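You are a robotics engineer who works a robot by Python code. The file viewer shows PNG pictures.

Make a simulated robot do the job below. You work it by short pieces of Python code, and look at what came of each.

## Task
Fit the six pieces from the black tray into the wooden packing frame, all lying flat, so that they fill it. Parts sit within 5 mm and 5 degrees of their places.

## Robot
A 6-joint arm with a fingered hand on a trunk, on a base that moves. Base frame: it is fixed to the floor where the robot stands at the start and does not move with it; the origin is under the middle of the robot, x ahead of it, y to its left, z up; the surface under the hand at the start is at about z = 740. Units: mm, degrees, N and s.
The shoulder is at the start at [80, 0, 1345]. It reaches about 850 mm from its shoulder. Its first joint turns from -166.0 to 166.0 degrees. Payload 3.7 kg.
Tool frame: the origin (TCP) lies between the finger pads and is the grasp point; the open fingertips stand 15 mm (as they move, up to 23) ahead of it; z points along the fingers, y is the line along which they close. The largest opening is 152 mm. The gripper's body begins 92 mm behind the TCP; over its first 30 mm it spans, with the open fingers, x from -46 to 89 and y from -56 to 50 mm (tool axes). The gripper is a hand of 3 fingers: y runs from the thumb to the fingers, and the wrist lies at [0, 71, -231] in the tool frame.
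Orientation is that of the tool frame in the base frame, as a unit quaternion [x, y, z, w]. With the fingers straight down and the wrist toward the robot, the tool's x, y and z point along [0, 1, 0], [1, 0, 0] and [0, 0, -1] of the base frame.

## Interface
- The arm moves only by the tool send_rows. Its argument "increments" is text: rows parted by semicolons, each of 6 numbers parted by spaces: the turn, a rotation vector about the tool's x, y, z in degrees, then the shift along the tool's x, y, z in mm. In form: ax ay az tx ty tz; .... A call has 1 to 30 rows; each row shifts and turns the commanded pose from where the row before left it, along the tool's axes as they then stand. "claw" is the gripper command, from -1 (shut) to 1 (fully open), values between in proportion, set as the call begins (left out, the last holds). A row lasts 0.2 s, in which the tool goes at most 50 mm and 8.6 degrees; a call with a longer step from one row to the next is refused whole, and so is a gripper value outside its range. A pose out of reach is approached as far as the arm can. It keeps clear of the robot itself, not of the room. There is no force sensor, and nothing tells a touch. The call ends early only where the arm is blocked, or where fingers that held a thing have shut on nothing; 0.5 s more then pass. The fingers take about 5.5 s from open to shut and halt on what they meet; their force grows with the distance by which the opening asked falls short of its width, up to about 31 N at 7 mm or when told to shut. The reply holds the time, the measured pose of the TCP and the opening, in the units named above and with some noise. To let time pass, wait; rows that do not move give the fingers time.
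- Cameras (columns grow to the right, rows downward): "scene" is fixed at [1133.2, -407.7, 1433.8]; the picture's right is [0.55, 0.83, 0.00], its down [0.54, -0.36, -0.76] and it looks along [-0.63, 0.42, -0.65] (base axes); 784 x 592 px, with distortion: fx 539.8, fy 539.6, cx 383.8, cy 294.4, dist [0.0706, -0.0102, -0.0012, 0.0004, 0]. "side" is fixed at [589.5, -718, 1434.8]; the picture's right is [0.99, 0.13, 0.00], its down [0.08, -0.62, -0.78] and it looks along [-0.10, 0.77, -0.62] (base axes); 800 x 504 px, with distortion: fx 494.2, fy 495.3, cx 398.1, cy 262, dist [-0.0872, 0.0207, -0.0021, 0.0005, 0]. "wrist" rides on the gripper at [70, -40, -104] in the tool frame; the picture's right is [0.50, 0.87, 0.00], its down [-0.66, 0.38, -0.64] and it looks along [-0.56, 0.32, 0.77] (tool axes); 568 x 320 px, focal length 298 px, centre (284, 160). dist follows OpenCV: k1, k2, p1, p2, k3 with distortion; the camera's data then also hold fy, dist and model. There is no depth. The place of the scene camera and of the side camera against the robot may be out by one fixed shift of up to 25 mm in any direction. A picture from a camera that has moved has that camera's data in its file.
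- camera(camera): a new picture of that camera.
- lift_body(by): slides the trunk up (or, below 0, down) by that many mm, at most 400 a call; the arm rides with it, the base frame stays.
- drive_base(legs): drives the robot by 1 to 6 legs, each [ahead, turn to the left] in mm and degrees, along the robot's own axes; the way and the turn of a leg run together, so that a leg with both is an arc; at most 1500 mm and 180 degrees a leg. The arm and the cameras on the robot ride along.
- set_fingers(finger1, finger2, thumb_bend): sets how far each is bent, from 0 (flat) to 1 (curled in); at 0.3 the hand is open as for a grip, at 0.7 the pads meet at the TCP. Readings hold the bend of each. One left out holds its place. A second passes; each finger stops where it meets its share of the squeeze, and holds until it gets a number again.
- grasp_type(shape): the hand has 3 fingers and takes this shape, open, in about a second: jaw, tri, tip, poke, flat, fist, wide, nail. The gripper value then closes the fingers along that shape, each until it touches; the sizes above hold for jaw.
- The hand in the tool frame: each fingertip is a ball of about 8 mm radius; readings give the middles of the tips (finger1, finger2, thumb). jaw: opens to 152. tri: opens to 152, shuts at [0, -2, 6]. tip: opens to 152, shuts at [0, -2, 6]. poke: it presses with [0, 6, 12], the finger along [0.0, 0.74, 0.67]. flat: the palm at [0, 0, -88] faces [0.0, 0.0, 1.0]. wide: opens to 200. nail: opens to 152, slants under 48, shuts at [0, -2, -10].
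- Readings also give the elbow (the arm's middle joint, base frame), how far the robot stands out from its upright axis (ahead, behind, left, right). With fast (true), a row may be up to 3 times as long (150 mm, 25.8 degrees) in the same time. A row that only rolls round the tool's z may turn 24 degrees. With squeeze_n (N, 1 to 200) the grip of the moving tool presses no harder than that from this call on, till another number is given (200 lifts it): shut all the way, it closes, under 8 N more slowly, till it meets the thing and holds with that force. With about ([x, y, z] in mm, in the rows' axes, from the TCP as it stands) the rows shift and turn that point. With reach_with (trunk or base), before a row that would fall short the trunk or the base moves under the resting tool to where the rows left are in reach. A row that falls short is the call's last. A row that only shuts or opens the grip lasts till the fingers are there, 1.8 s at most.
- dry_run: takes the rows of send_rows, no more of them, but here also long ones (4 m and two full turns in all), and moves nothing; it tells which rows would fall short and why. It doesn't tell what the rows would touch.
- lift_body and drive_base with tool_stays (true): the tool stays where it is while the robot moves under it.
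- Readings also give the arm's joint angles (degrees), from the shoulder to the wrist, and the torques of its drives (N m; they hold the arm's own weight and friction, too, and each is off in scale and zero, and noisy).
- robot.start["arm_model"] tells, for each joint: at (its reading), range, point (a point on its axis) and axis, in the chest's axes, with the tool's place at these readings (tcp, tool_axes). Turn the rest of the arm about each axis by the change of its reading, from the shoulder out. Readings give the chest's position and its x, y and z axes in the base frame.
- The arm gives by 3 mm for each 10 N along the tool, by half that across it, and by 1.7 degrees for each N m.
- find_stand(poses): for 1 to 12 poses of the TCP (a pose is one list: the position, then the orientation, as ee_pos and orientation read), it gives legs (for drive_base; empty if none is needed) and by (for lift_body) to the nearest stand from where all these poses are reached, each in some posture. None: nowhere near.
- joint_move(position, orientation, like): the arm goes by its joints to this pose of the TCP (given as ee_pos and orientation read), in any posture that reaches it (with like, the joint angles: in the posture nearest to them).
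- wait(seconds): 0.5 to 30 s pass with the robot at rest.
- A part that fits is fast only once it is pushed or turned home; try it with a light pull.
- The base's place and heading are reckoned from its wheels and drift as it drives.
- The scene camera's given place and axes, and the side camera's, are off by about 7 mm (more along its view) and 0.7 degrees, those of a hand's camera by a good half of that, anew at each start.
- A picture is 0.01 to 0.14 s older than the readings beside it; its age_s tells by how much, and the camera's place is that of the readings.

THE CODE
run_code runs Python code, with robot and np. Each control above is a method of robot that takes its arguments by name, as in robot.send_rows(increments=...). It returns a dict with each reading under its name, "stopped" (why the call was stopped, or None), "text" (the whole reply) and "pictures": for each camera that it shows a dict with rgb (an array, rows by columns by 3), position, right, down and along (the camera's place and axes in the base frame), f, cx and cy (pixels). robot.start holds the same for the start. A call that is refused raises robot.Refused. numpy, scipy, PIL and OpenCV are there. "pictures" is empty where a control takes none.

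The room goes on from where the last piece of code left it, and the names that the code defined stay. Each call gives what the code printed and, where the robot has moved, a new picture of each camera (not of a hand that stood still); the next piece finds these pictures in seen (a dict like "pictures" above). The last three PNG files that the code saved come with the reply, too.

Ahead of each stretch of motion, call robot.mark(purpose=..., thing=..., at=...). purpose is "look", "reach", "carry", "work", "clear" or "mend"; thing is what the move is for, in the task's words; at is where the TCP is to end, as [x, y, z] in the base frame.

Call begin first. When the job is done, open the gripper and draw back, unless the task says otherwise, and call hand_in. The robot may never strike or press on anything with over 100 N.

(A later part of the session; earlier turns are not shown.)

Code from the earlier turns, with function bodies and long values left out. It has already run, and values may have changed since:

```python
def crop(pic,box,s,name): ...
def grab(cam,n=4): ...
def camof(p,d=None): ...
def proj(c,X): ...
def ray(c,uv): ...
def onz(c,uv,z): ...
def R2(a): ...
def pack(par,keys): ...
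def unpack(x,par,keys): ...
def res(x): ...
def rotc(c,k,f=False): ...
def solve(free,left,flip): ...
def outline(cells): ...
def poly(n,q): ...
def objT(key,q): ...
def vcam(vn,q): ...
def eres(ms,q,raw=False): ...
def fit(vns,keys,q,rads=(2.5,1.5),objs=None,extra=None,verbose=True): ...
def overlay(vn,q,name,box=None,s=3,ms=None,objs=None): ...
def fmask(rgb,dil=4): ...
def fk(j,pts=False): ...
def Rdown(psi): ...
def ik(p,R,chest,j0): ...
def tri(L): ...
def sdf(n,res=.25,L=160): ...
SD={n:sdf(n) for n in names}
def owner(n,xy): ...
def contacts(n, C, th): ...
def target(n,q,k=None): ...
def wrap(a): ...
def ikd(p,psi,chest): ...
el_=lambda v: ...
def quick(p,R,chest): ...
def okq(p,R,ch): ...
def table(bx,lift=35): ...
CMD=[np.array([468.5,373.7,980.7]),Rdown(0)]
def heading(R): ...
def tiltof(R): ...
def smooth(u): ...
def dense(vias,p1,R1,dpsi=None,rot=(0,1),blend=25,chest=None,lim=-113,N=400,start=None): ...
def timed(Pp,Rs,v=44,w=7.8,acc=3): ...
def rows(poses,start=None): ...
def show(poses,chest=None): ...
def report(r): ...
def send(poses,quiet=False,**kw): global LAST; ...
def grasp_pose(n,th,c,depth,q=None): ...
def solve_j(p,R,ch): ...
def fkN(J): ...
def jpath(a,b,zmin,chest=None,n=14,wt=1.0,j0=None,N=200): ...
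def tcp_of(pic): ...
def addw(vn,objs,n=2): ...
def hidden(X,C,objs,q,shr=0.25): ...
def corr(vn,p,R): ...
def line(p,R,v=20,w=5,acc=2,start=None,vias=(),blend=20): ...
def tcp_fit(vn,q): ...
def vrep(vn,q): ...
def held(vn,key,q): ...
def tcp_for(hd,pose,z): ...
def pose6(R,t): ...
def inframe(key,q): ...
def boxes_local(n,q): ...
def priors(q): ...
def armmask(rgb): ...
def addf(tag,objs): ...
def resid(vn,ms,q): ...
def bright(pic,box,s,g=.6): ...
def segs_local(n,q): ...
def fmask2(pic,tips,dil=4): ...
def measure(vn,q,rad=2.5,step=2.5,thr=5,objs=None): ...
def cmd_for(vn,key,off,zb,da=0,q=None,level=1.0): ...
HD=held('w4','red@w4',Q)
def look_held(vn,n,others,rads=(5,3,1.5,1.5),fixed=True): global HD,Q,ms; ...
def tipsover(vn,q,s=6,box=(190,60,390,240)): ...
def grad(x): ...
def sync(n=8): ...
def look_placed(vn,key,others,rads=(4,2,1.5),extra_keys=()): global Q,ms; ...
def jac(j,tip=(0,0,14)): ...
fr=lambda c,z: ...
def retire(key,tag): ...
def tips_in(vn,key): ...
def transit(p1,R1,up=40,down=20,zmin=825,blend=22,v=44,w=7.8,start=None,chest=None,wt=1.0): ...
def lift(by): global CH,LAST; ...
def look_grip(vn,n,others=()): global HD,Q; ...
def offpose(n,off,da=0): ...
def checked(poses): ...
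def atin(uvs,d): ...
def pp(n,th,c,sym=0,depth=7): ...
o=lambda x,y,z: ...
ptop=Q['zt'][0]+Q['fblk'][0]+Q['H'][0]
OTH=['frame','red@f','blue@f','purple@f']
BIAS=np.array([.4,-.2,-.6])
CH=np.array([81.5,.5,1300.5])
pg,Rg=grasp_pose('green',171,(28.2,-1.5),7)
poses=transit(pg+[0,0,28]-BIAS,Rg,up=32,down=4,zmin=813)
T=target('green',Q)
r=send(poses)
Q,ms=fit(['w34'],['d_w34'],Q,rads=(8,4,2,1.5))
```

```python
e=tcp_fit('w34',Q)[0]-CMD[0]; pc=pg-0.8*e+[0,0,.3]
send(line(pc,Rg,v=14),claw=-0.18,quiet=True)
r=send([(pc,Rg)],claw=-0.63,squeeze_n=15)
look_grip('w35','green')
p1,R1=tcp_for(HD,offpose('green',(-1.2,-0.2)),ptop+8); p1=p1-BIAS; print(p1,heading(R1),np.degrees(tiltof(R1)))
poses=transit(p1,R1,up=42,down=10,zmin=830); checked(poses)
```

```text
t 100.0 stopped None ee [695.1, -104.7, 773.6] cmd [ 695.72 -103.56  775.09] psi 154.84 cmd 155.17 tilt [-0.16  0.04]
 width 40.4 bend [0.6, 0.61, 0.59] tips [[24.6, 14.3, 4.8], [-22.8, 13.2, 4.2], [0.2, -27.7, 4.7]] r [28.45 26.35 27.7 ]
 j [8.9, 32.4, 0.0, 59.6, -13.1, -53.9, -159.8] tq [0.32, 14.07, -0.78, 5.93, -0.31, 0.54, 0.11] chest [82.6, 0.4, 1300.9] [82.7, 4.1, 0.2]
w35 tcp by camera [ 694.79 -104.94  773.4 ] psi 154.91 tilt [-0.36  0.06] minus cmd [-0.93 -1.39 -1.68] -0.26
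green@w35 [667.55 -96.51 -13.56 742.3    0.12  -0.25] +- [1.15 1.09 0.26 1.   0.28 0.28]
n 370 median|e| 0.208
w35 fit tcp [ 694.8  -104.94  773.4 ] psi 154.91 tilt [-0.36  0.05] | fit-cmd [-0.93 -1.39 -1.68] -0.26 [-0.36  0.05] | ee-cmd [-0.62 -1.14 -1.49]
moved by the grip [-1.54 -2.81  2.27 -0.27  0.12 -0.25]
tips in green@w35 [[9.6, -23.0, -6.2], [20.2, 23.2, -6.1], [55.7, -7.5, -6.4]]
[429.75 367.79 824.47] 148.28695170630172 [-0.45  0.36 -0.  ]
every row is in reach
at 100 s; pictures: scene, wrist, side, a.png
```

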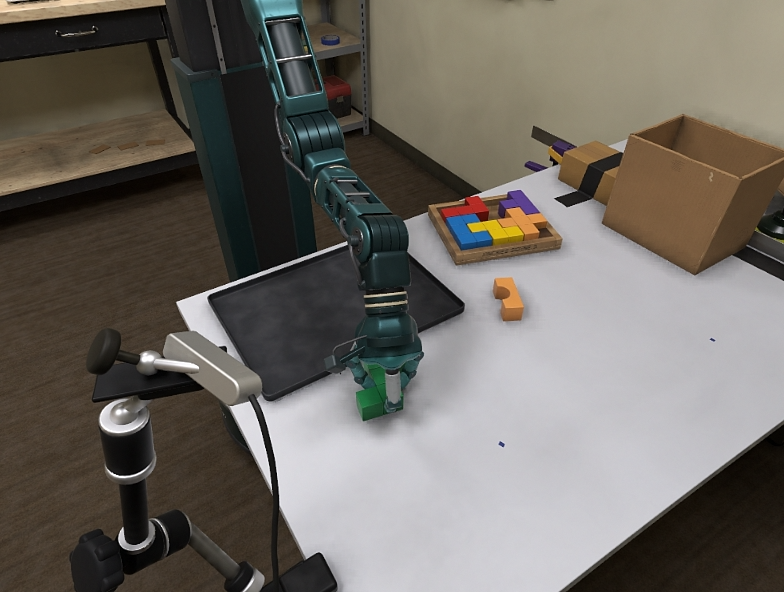

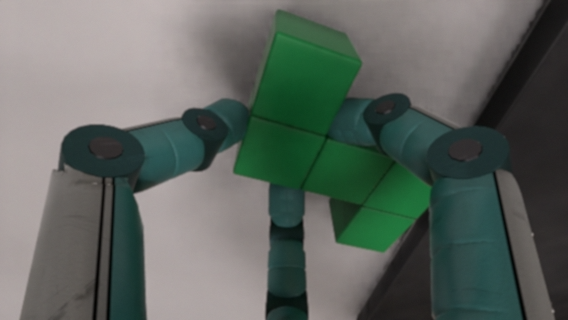

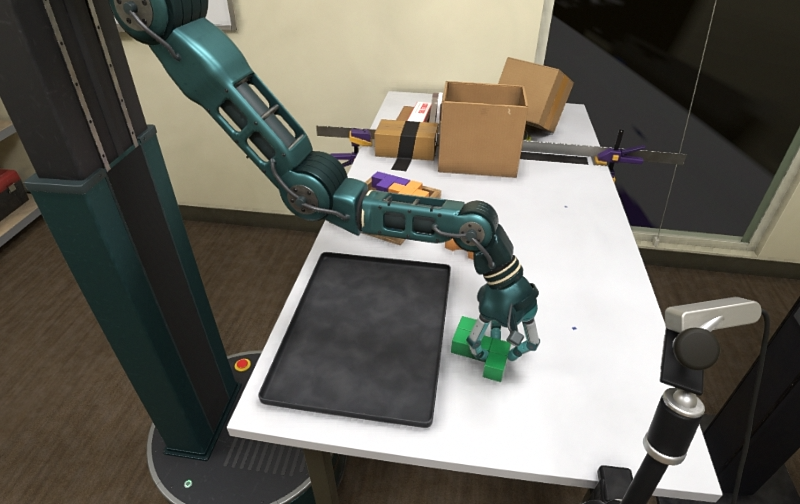

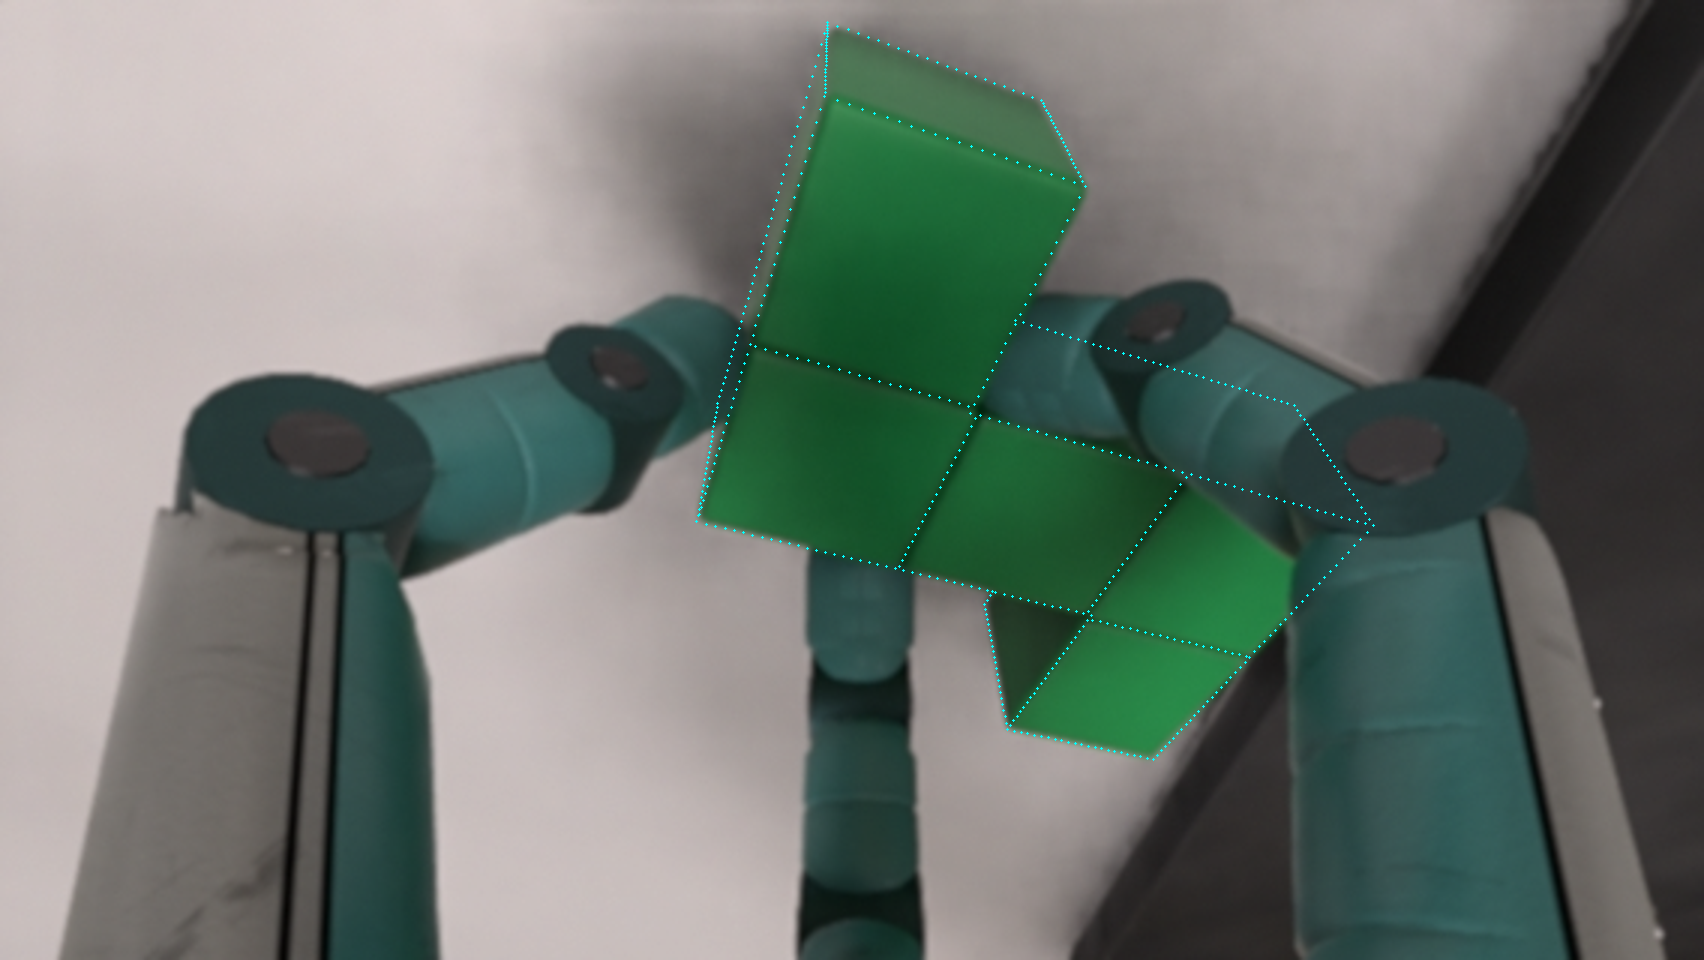

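```python
robot.mark(purpose='carry',thing='green Z piece',at=[float(x) for x in p1-[0,0,24]])
r=send(poses)
if not r['stopped']:
    look_held('w36','green',OTH,rads=(8,5,3,1.5,1.5)); tips_in('w36','green@w36')
```

```text
t 104.1 stopped None ee [430.0, 367.5, 824.6] cmd [429.75 367.79 824.47] psi 148.15 cmd 148.29 tilt [-0.32  0.34]
 width 40.4 bend [0.6, 0.61, 0.59] tips [[24.6, 14.3, 4.8], [-22.8, 13.2, 4.2], [0.2, -27.7, 4.7]] r [28.45 26.35 27.7 ]
 j [-62.6, 29.0, 0.0, 77.0, -41.5, -105.4, -97.3] tq [-0.02, 12.78, -0.83, 5.95, -0.58, -0.05, 0.11] chest [82.4, 0.6, 1300.9] [82.7, 4.1, 0.2]
w36 tcp by camera [430.81 368.01 824.76] psi 148.11 tilt [-0.3  0.3] minus cmd [1.06 0.22 0.29] -0.17
green@w36 [404.53 379.44 -20.51 794.26  -0.52   0.35] +- [0.09 0.17 0.07 0.17 0.16 0.16]
n 1802 median|e| 0.175
w36 fit tcp [430.84 368.25 824.88] psi 148.03 tilt [-0.44  0.08] | fit-cmd [1.09 0.46 0.41] -0.25 [ 0.   -0.27] | ee-cmd [ 0.25 -0.29  0.13]
slip in hand [ 0.49  0.02 -0.52] [-0.25  0.78  0.06]
green@w36 off its place (frame axes) [-0.75  0.36] angle -0.32 bottom over table 51.7 tilt [-0.52  0.35]
tips in green@w36 [[9.6, -22.8, -6.9], [20.1, 23.4, -6.2], [55.6, -7.3, -6.6]]
at 104 s; pictures: scene, wrist, side, a.png
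```

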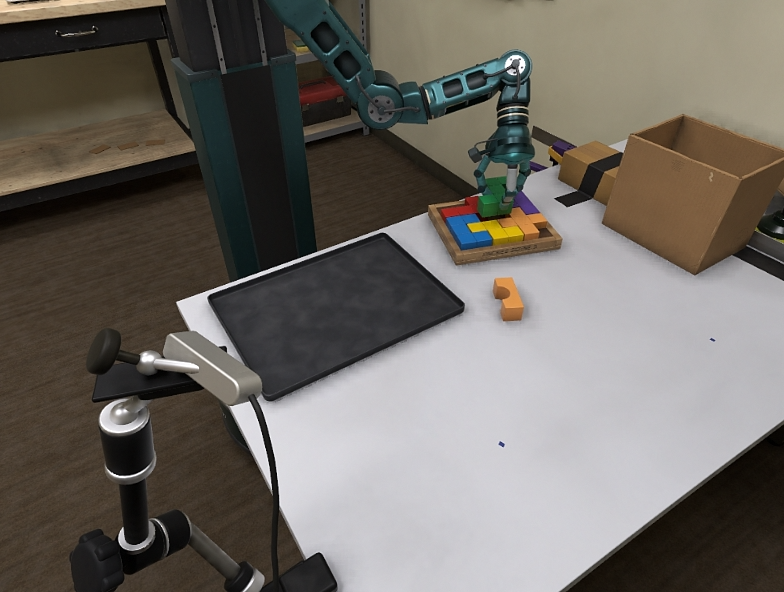

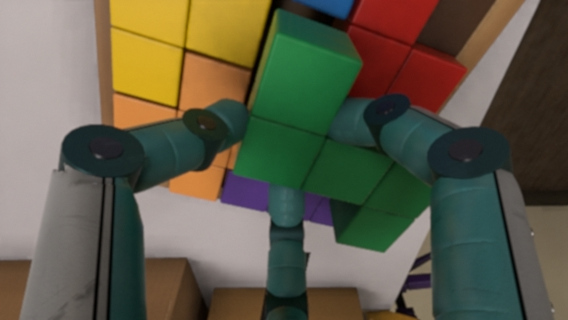

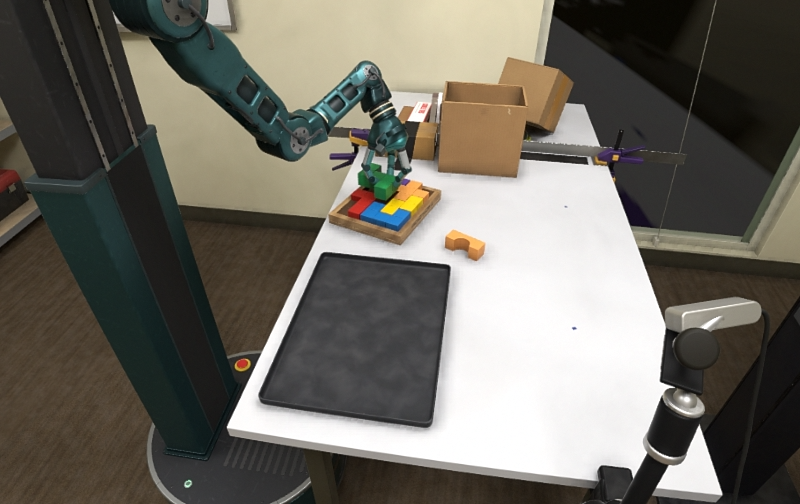

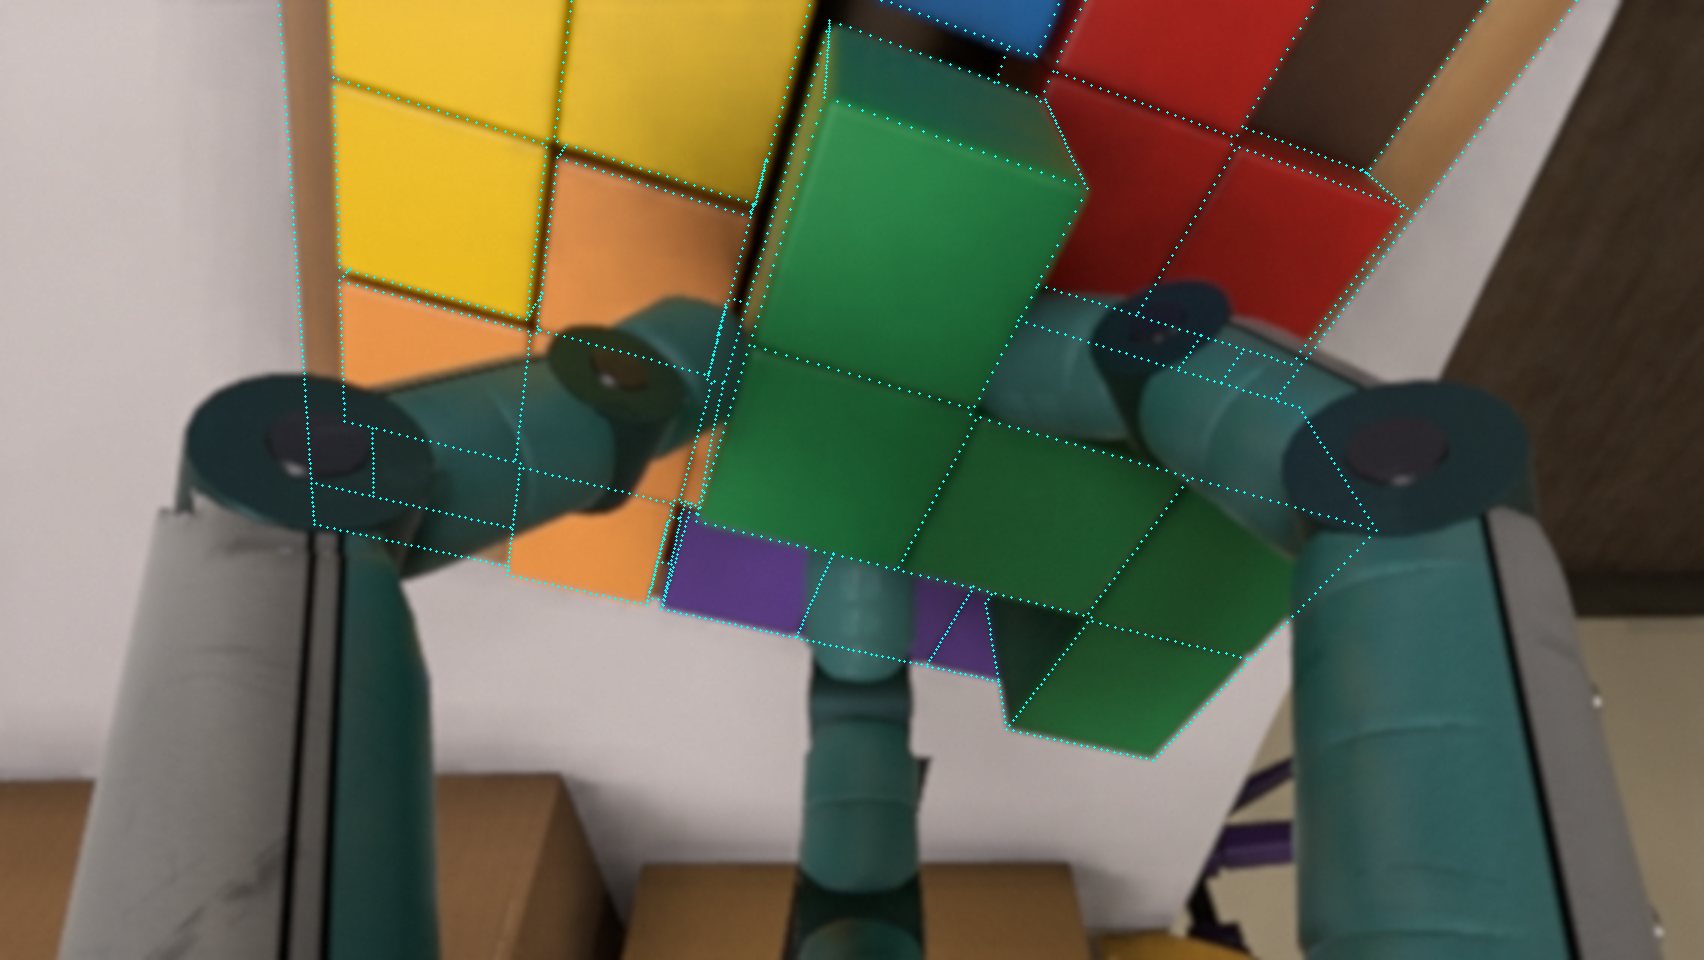

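```python
poses=[cmd_for('w36','green@w36',o_,z_) for o_,z_ in(((-1.2,-.1),48.5),((-1.3,-.2),44),((-1.3,-.2),39),((-.8,-.2),34),((-.3,-.2),30.5),((-.1,-.2),28.5))]
r=send(poses)
if not r['stopped']:
    look_held('w37','green',OTH); tips_in('w37','green@w37')
```

```text
t 105.8 stopped None ee [430.4, 367.7, 801.9] cmd [430.04 366.9  801.33] psi 148.67 cmd 148.60 tilt [-0.06  0.1 ]
 width 40.8 bend [0.6, 0.61, 0.59] tips [[24.6, 14.3, 4.8], [-22.8, 13.2, 4.2], [0.2, -27.7, 4.7]] r [28.45 26.35 27.7 ]
 j [-62.7, 27.9, 0.0, 73.6, -40.8, -101.3, -94.3] tq [0.36, 12.12, -0.53, 5.75, -0.69, -0.1, 0.19] chest [82.4, 0.7, 1300.9] [82.7, 4.1, 0.2]
w37 tcp by camera [430.88 367.43 801.33] psi 148.66 tilt [0.02 0.06] minus cmd [ 0.84  0.53 -0.01] 0.06
green@w37 [404.19 379.15 -20.21 769.71   0.19  -0.35] +- [0.08 0.19 0.07 0.16 0.15 0.16]
n 1801 median|e| 0.178
w37 fit tcp [430.49 367.62 800.35] psi 148.60 tilt [-0.08 -0.12] | fit-cmd [ 0.45  0.72 -0.98] -0.01 [-0.15 -0.13] | ee-cmd [0.36 0.8  0.57]
slip in hand [-0.35  0.2   0.01] [ 0.24 -0.56  0.27]
green@w37 off its place (frame axes) [-0.97 -0.02] angle -0.02 bottom over table 27.1 tilt [ 0.19 -0.35]
tips in green@w37 [[10.0, -22.9, -6.8], [20.3, 23.3, -6.5], [55.9, -7.2, -6.9]]
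at 106 s; pictures: scene, wrist, side, a.png
```

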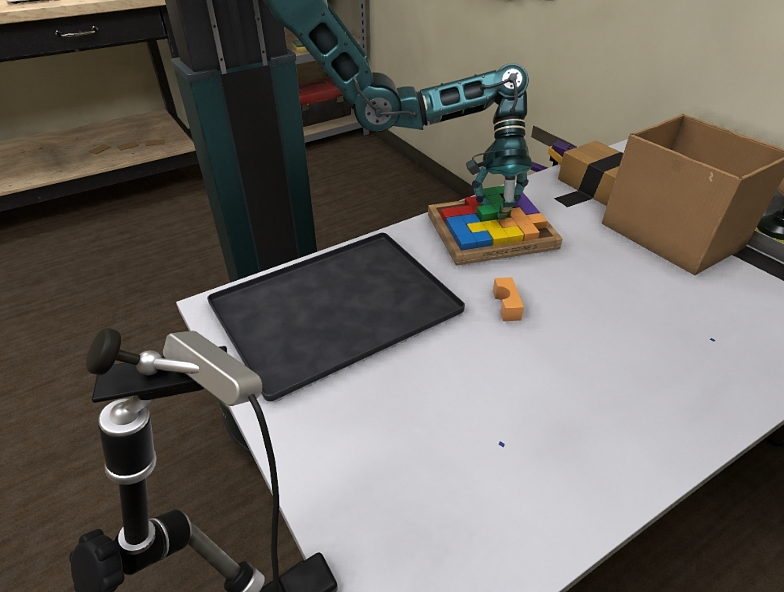

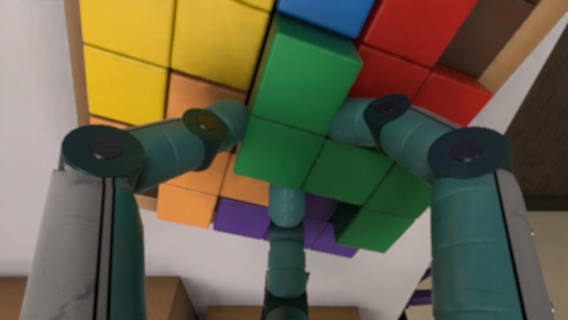

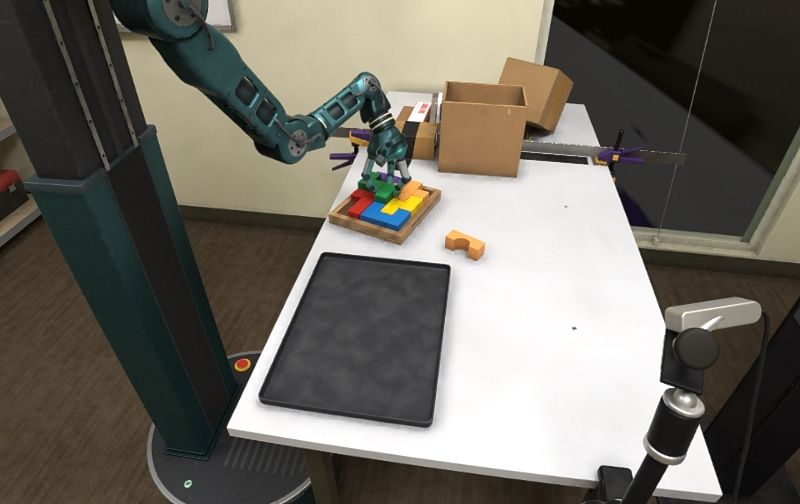

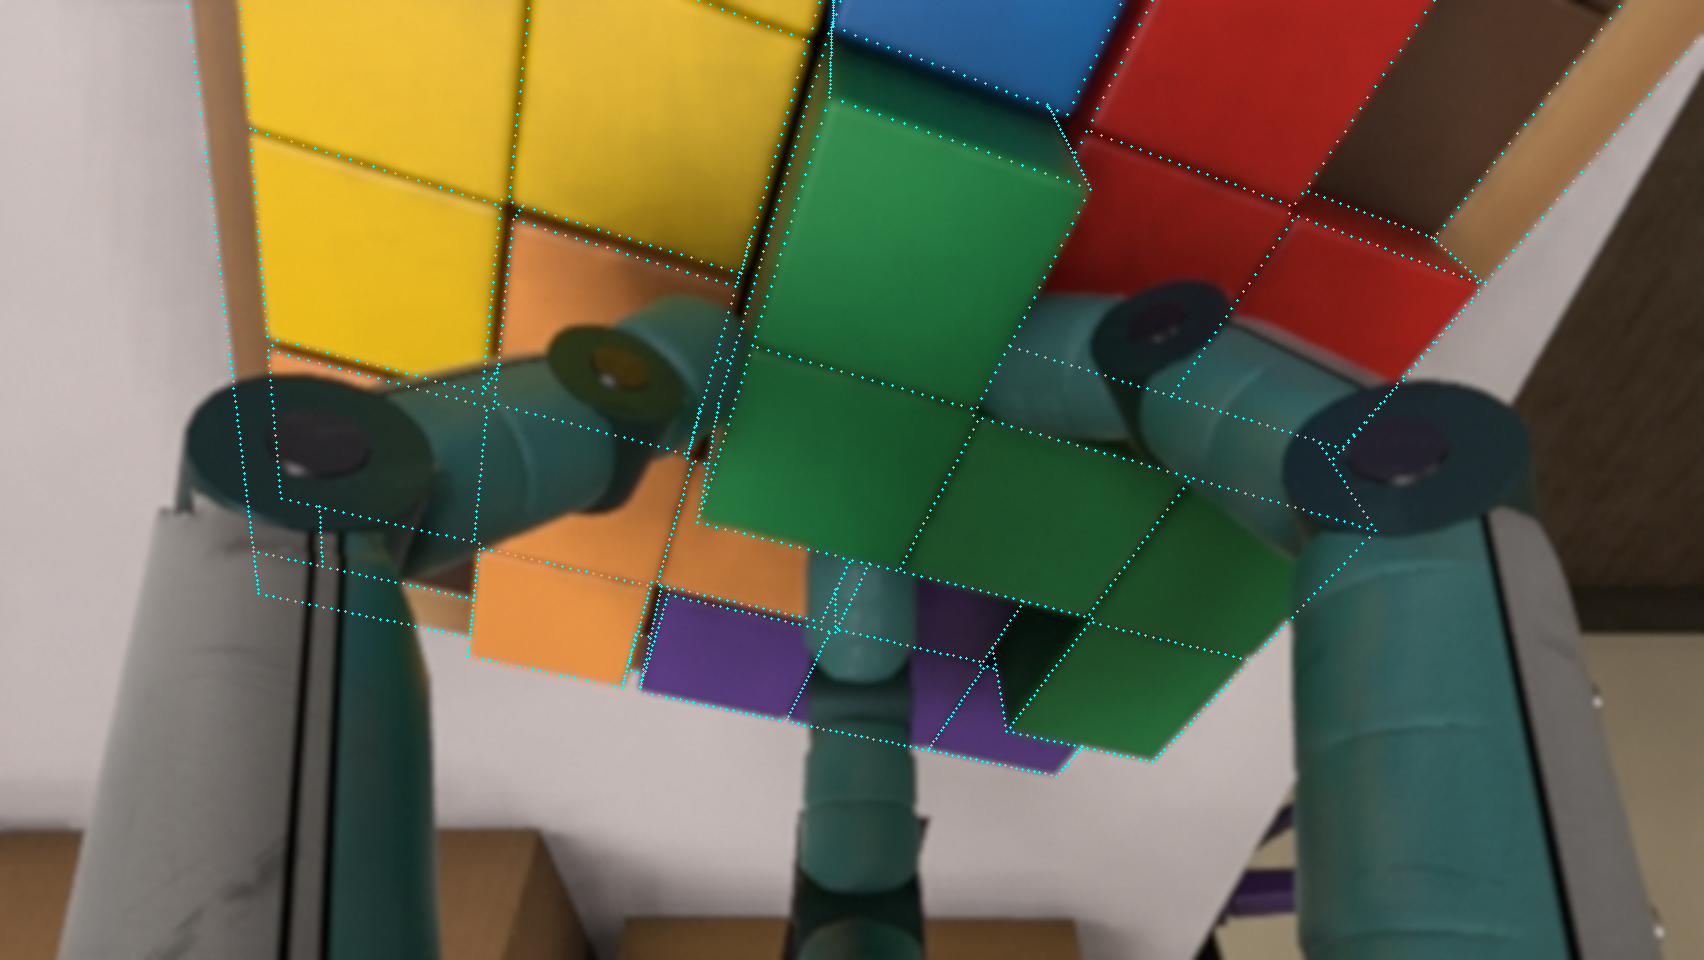

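```python
pa,Ra=cmd_for('w37','green@w37',(0.45,-0.2),26.2,level=0)
r=send([(pa,Ra)])
look_held('w38','green',OTH)
v=Q['green@w38']; ex_=(R2(-Q['frame'][2])@(v[:2]-target('green',Q)[:2]))[0]
if ex_>-0.6 and not r['stopped']:
    robot.mark(purpose='clear',thing='green Z piece',at=[float(x) for x in pa+[0,0,80]])
    r=send([(pa,Ra)],claw=-0.22)
    Q['green@f']=target('green',Q); look_placed('w39','green@f',OTH); tips_in('w39','green@f')
```

```text
t 106.5 stopped None ee [431.1, 366.8, 801.0] cmd [431.32 366.25 800.39] psi 148.67 cmd 148.62 tilt [0.1  0.06]
 width 40.8 bend [0.6, 0.61, 0.59] tips [[24.6, 14.3, 4.8], [-22.8, 13.2, 4.2], [0.2, -27.7, 4.7]] r [28.45 26.35 27.7 ]
 j [-62.4, 27.8, 0.0, 73.5, -40.7, -101.1, -94.4] tq [0.57, 12.09, -0.76, 6.13, -0.74, 0.0, 0.14] chest [82.3, 0.8, 1300.9] [82.7, 4.1, 0.2]
w38 tcp by camera [431.32 365.39 800.68] psi 148.69 tilt [0.06 0.07] minus cmd [ 0.   -0.86  0.28] 0.07
green@w38 [405.94 377.26 -20.05 770.12  -0.04  -0.35] +- [0.12 0.2  0.07 0.18 0.15 0.21]
n 1818 median|e| 0.204
w38 fit tcp [432.08 366.7  799.89] psi 148.61 tilt [ 0.02 -0.15] | fit-cmd [ 0.76  0.44 -0.51] -0.01 [-0.05 -0.16] | ee-cmd [-0.22  0.55  0.61]
slip in hand [ 0.78 -0.65 -0.87] [ 0.15  0.3  -0.14]
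green@w38 off its place (frame axes) [ 1.32 -1.19] angle 0.14 bottom over table 27.6 tilt [-0.04 -0.35]
t 107.8 stopped None ee [431.2, 366.9, 801.0] cmd [431.32 366.25 800.39] psi 148.67 cmd 148.62 tilt [0.1  0.06]
 width 60.1 bend [0.55, 0.55, 0.54] tips [[33.3, 18.7, 5.7], [-31.8, 19.3, 5.9], [-0.2, -37.6, 6.2]] r [38.19 37.2  37.6 ]
 j [-62.4, 27.9, 0.0, 73.4, -40.7, -101.0, -94.4] tq [0.27, 11.97, -0.88, 5.54, -0.52, -0.07, 0.09] chest [82.3, 0.7, 1300.9] [82.7, 4.1, 0.2]
w39 tcp by camera [431.33 365.54 800.62] psi 148.66 tilt [0.08 0.09] minus cmd [ 0.01 -0.71  0.22] 0.04
frame moved [-0.1  -0.17  0.06]
green@f [405.35 377.81 -19.86] +- [0.07 0.06 0.1 ]
n 1937 median|e| 0.221
w39 fit tcp [432.1  366.87 799.84] psi 148.59 tilt [ 0.12 -0.13] | fit-cmd [ 0.78  0.62 -0.56] -0.03 [ 0.05 -0.14] | ee-cmd [-0.12  0.65  0.61]
green@f off its place (frame axes) [ 0.58 -0.88] angle 0.33 bottom over table 9.6 tilt 
tips in green@f [[3.9, -30.1, 9.2], [16.3, 33.8, 9.2], [65.8, -8.5, 8.8]]
at 108 s; pictures: scene, wrist, side, a.png
```

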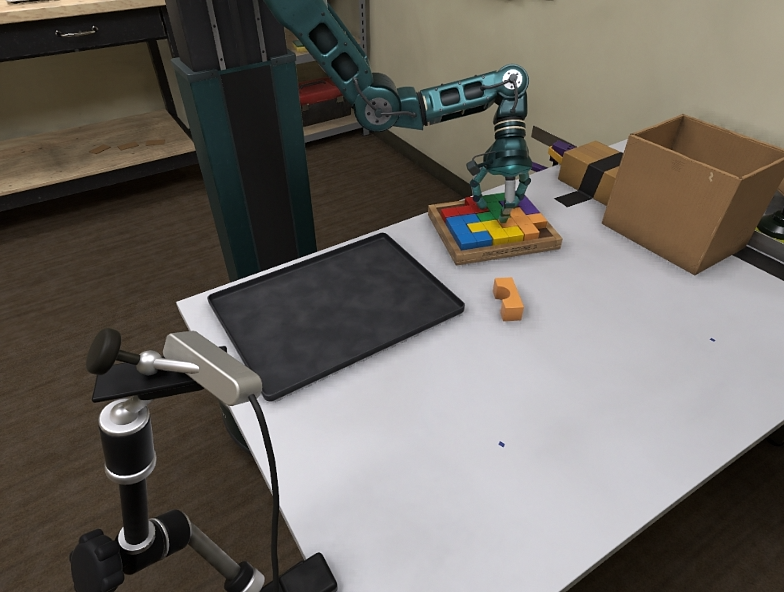

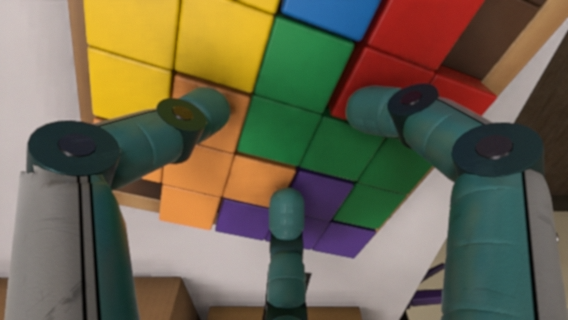

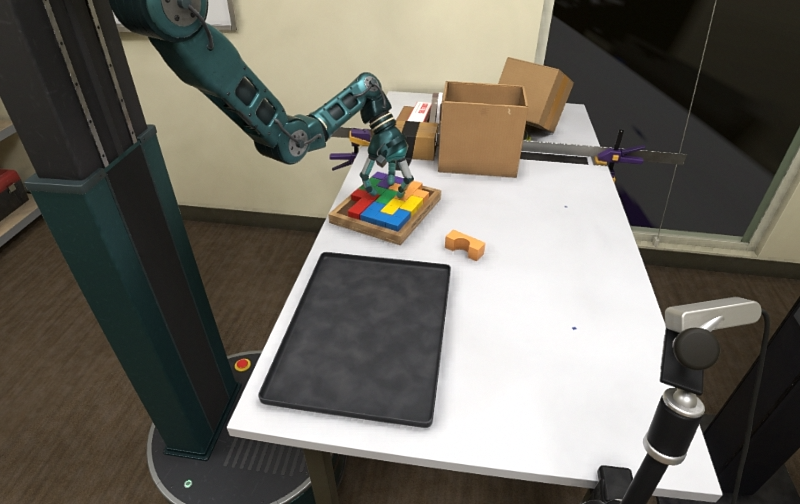

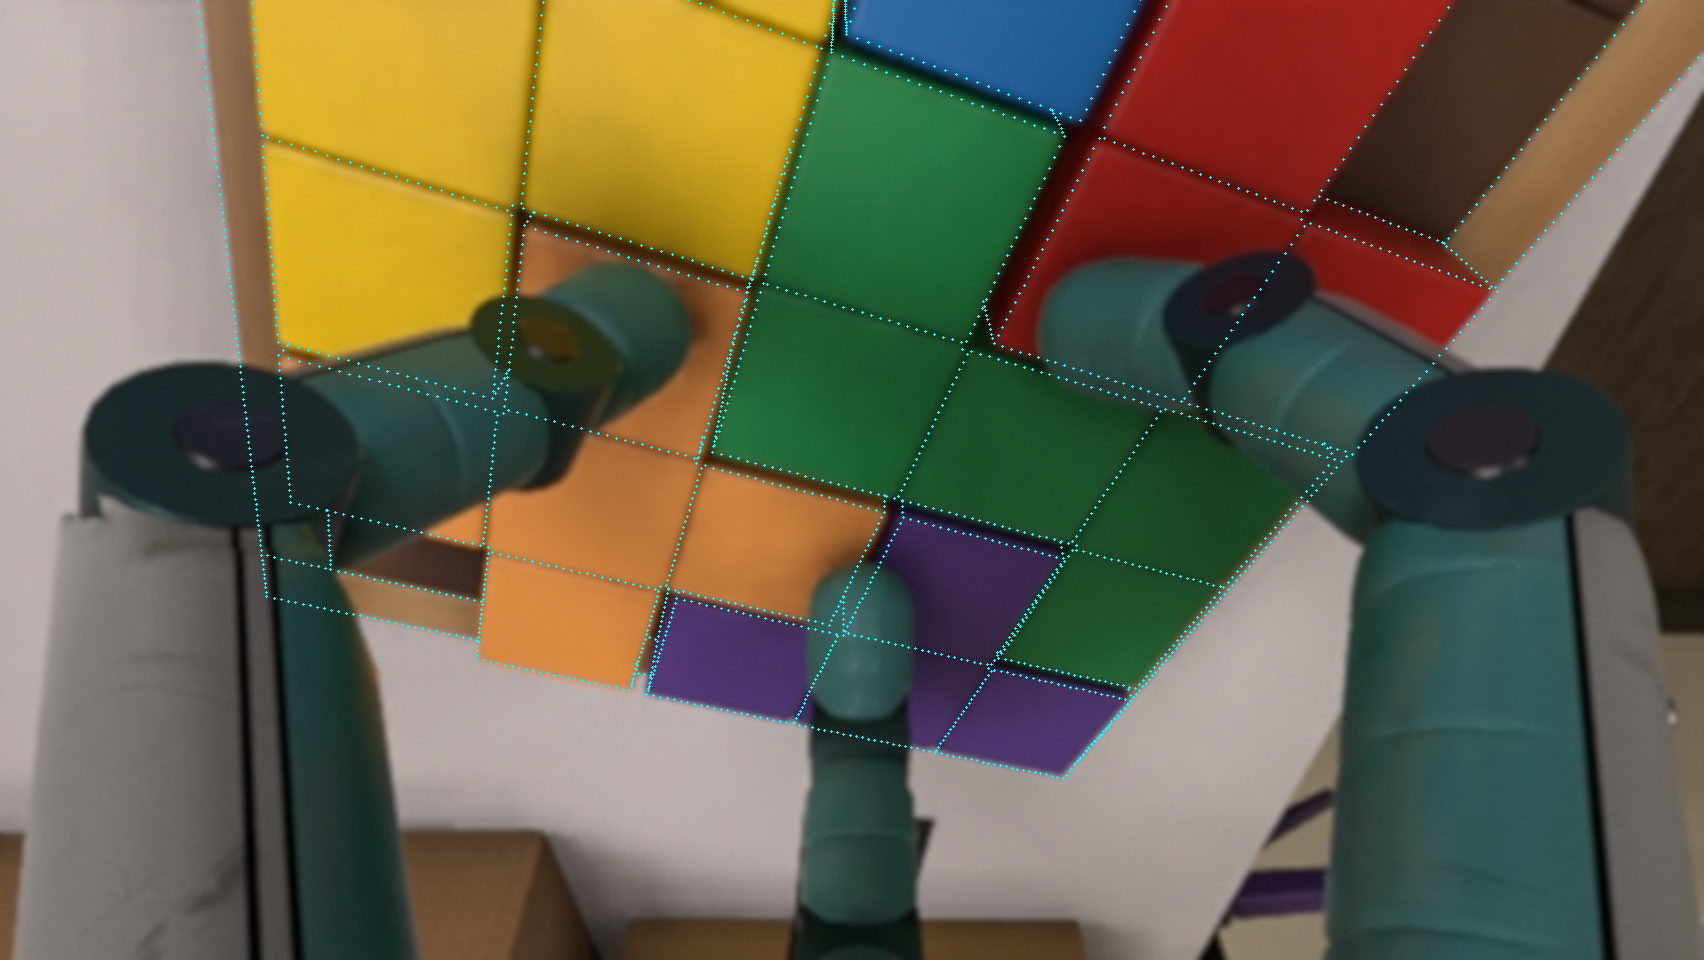

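```python
import inspect
print(CMD)
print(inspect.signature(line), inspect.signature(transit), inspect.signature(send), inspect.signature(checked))
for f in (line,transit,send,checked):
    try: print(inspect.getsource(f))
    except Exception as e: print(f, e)
poses=line(CMD[0]+np.array([-20,-30,110]),Rdown(165),v=25)
print(len(poses), checked(poses))
```

```text
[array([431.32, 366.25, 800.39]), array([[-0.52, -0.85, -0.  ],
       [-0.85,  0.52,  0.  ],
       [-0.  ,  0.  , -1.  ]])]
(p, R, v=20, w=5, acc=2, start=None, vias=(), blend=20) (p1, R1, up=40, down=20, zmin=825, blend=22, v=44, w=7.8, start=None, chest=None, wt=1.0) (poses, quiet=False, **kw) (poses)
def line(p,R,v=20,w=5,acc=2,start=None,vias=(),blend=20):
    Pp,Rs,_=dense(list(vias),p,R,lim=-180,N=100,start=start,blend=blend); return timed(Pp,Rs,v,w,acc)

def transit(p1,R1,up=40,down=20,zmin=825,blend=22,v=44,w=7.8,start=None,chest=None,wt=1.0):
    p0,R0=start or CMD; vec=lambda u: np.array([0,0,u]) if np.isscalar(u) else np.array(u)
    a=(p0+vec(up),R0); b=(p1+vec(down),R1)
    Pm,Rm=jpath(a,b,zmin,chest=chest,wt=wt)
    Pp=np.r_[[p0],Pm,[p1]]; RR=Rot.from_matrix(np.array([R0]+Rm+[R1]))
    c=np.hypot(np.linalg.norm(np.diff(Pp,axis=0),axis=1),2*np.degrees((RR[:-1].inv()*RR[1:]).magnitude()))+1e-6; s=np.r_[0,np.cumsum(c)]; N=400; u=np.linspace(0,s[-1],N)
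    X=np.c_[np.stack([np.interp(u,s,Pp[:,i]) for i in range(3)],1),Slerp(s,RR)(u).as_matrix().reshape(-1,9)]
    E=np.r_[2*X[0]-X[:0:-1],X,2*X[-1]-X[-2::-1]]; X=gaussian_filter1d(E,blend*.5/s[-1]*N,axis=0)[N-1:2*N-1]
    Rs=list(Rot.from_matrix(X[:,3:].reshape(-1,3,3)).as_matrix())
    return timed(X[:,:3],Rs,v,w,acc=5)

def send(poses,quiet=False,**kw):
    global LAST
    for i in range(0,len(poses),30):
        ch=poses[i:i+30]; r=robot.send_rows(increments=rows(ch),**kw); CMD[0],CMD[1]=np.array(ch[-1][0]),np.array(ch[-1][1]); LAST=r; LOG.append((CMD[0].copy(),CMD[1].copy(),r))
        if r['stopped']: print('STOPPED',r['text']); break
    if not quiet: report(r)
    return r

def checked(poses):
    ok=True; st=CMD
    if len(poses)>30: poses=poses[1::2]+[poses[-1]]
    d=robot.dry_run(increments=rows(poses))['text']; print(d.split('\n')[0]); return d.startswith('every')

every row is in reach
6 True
at 108 s; pictures: scene, wrist, side
```

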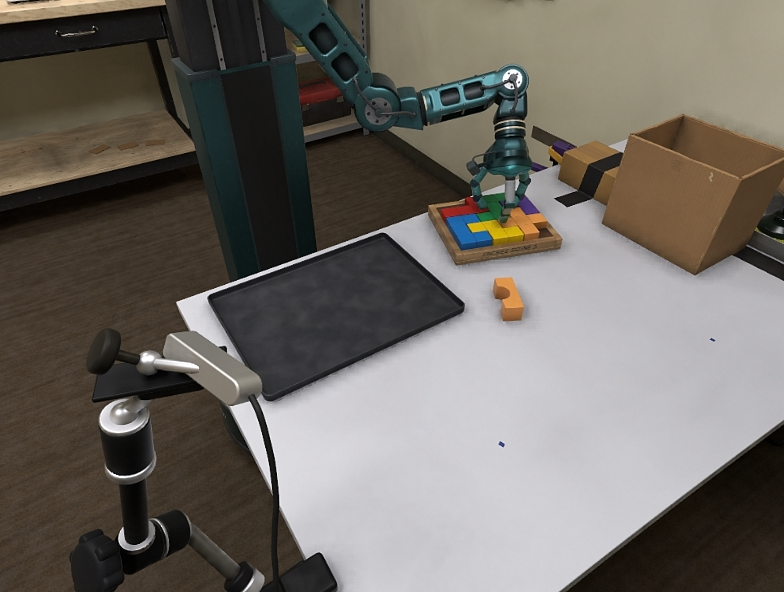

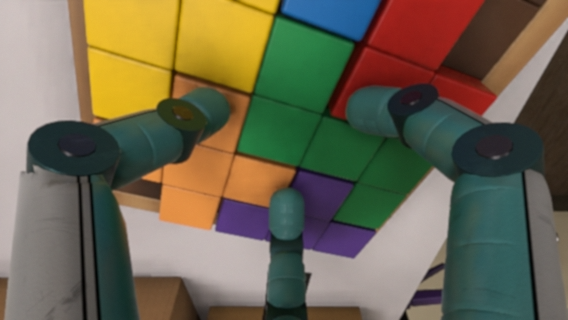

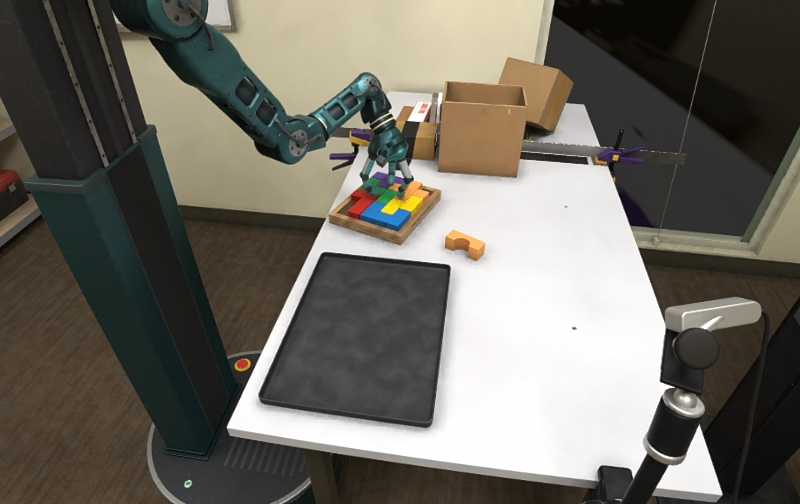

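```python
tgt=CMD[0]+np.array([-15,-25,110])
poses=line(tgt,Rdown(160),v=25)
for p,R in poses: print(np.round(p,1), round(heading(R),1))
if checked(poses):
    robot.mark(purpose='clear',thing='green Z piece',at=[float(x) for x in tgt])
    r=send(poses,claw=1)
    print(r['text'])
```

```text
[429.8 363.8 811.4] 149.8
[426.8 358.8 833.4] 152.0
[423.8 353.8 855.4] 154.3
[420.8 348.8 877.4] 156.6
[417.8 343.8 899.4] 158.9
[416.3 341.3 910.4] 160.0
every row is in reach
t 109.4 stopped None ee [417.5, 340.7, 909.9] cmd [416.32 341.25 910.39] psi 160.05 cmd 160.00 tilt [-0.07  0.09]
 width 151.3 bend [0.3, 0.3, 0.3] tips [[72.8, 42.5, 6.8], [-73.2, 41.8, 5.9], [-0.1, -83.9, 5.8]] r [84.3  84.29 83.9 ]
 j [-62.5, 26.3, 0.0, 101.3, -44.1, -113.8, -121.0] tq [0.45, 12.0, -0.49, 4.67, -0.57, 0.22, 0.26] chest [82.3, 0.7, 1300.9] [82.7, 4.1, 0.2]
t: 109.4
ee_pos: [417.5, 340.7, 909.9]
orientation: [-0.574, 0.819, 0.0, -0.001]
gripper_width: 151.3
shape: jaw
bend: [0.3, 0.3, 0.3]
fingertips: [[72.8, 42.5, 6.8], [-73.2, 41.8, 5.9], [-0.1, -83.9, 5.8]]
joint angles: [-62.5, 26.3, 0.0, 101.3, -44.1, -113.8, -121.0]
joint torques: [0.45, 12.0, -0.49, 4.67, -0.57, 0.22, 0.26]
elbow: [246.1, 160.0, 1006.8]
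joints allow a turn about the tool's z of: [0.0, -60.0]
trunk travel left (down, up): [-660.0, 180.0]
robot x, y, heading: [82.7, 4.1, 0.2]
stands out: [427.0, 268.0, 434.0, 304.0]
chest position: [82.3, 0.7, 1300.9]
chest axes: [[1.0, 0.001, 0.0], [-0.001, 1.0, -0.0002], [0.0, 0.0002, 1.0]]
at 109 s; pictures: scene, wrist, side
```

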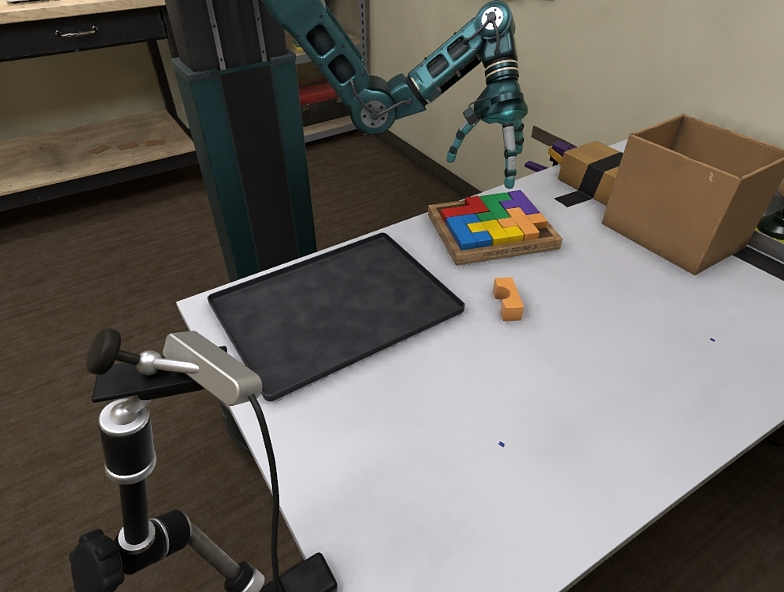

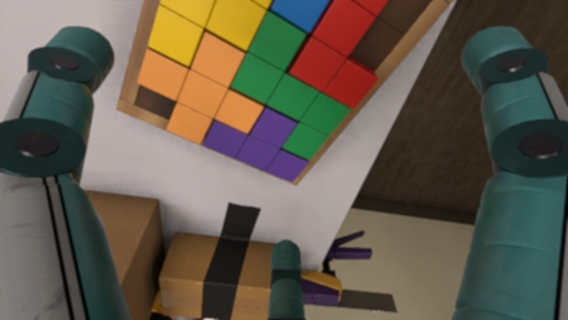

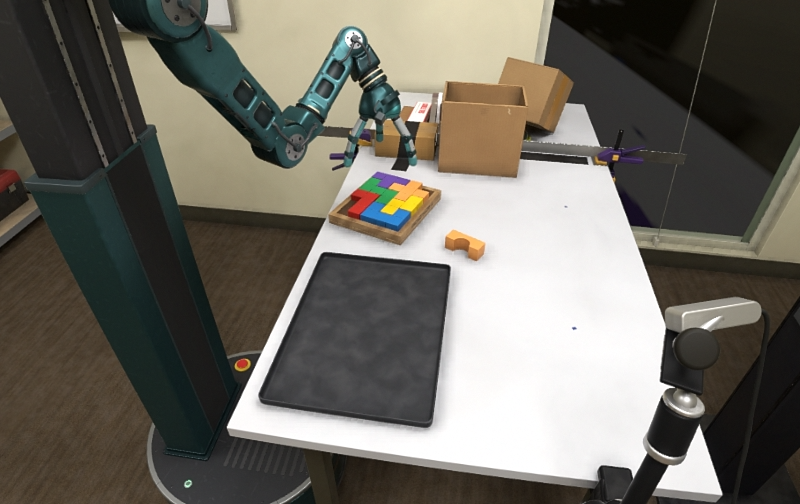

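```python
print(OTH, list(Q.keys()))
from PIL import Image
def cr(pic,box,s):
    im=Image.fromarray(np.asarray(pic['rgb']).astype('uint8')).crop(box); return im.resize((im.width*s,im.height*s),Image.LANCZOS)
a=[cr(robot.start['pictures']['scene'],(415,165,575,275),4),cr(seen['scene'],(415,165,575,275),4),cr(robot.start['pictures']['side'],(305,150,465,260),4),cr(seen['side'],(305,150,465,260),4)]
W=Image.new('RGB',(1280,880))
for i,im in enumerate(a): W.paste(im,((i%2)*640,(i//2)*440))
W.save('final_cmp.png')
cr(seen['wrist'],(100,0,470,200),3).save('final_w.png')
```

```text
['frame', 'red@f', 'blue@f', 'purple@f', 'yellow@f', 'orange@f'] ['cell', 'H', 'zt', 'ztray', 'frame', 'fdim', 'scene', 'side', 'wrist', 'orange', 'red', 'blue', 'purple', 'green', 'yellow', 'gap', 'fblk', 'gapb', 'd_w1', 'd_wrist0', 'd_w2', 'd_w3', 'red@h3', 'd_w4', 'red@w4', 'red@f', 'd_w8', 'red@8', 'd_w9', 'd_w10', 'd_w11', 'blue@w11', 'd_w12', 'blue@w12', 'd_w13', 'blue@w13', 'blue@f', 'd_w14', 'blue@14', 'd_w15', 'blue@15', 'd_w16', 'd_w17', 'd_w18', 'd_w19', 'purple@w19', 'd_w20', 'purple@w20', 'd_w21', 'purple@w21', 'purple@f', 'd_w22', 'd_w23', 'd_w24', 'yellow@w24', 'd_w25', 'yellow@w25', 'd_w26', 'yellow@w26', 'yellow@f', 'blue@26', 'd_w27', 'd_w28', 'd_w29', 'orange@w29', 'd_w30', 'orange@w30', 'd_w31', 'orange@w31', 'd_w32', 'orange@w32', 'orange@f', 'd_w33', 'd_w34', 'd_w35', 'green@w35', 'd_w36', 'green@w36', 'd_w37', 'green@w37', 'd_w38', 'green@w38', 'green@f', 'd_w39']
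at 109 s; pictures: final_cmp.png, final_w.png
```

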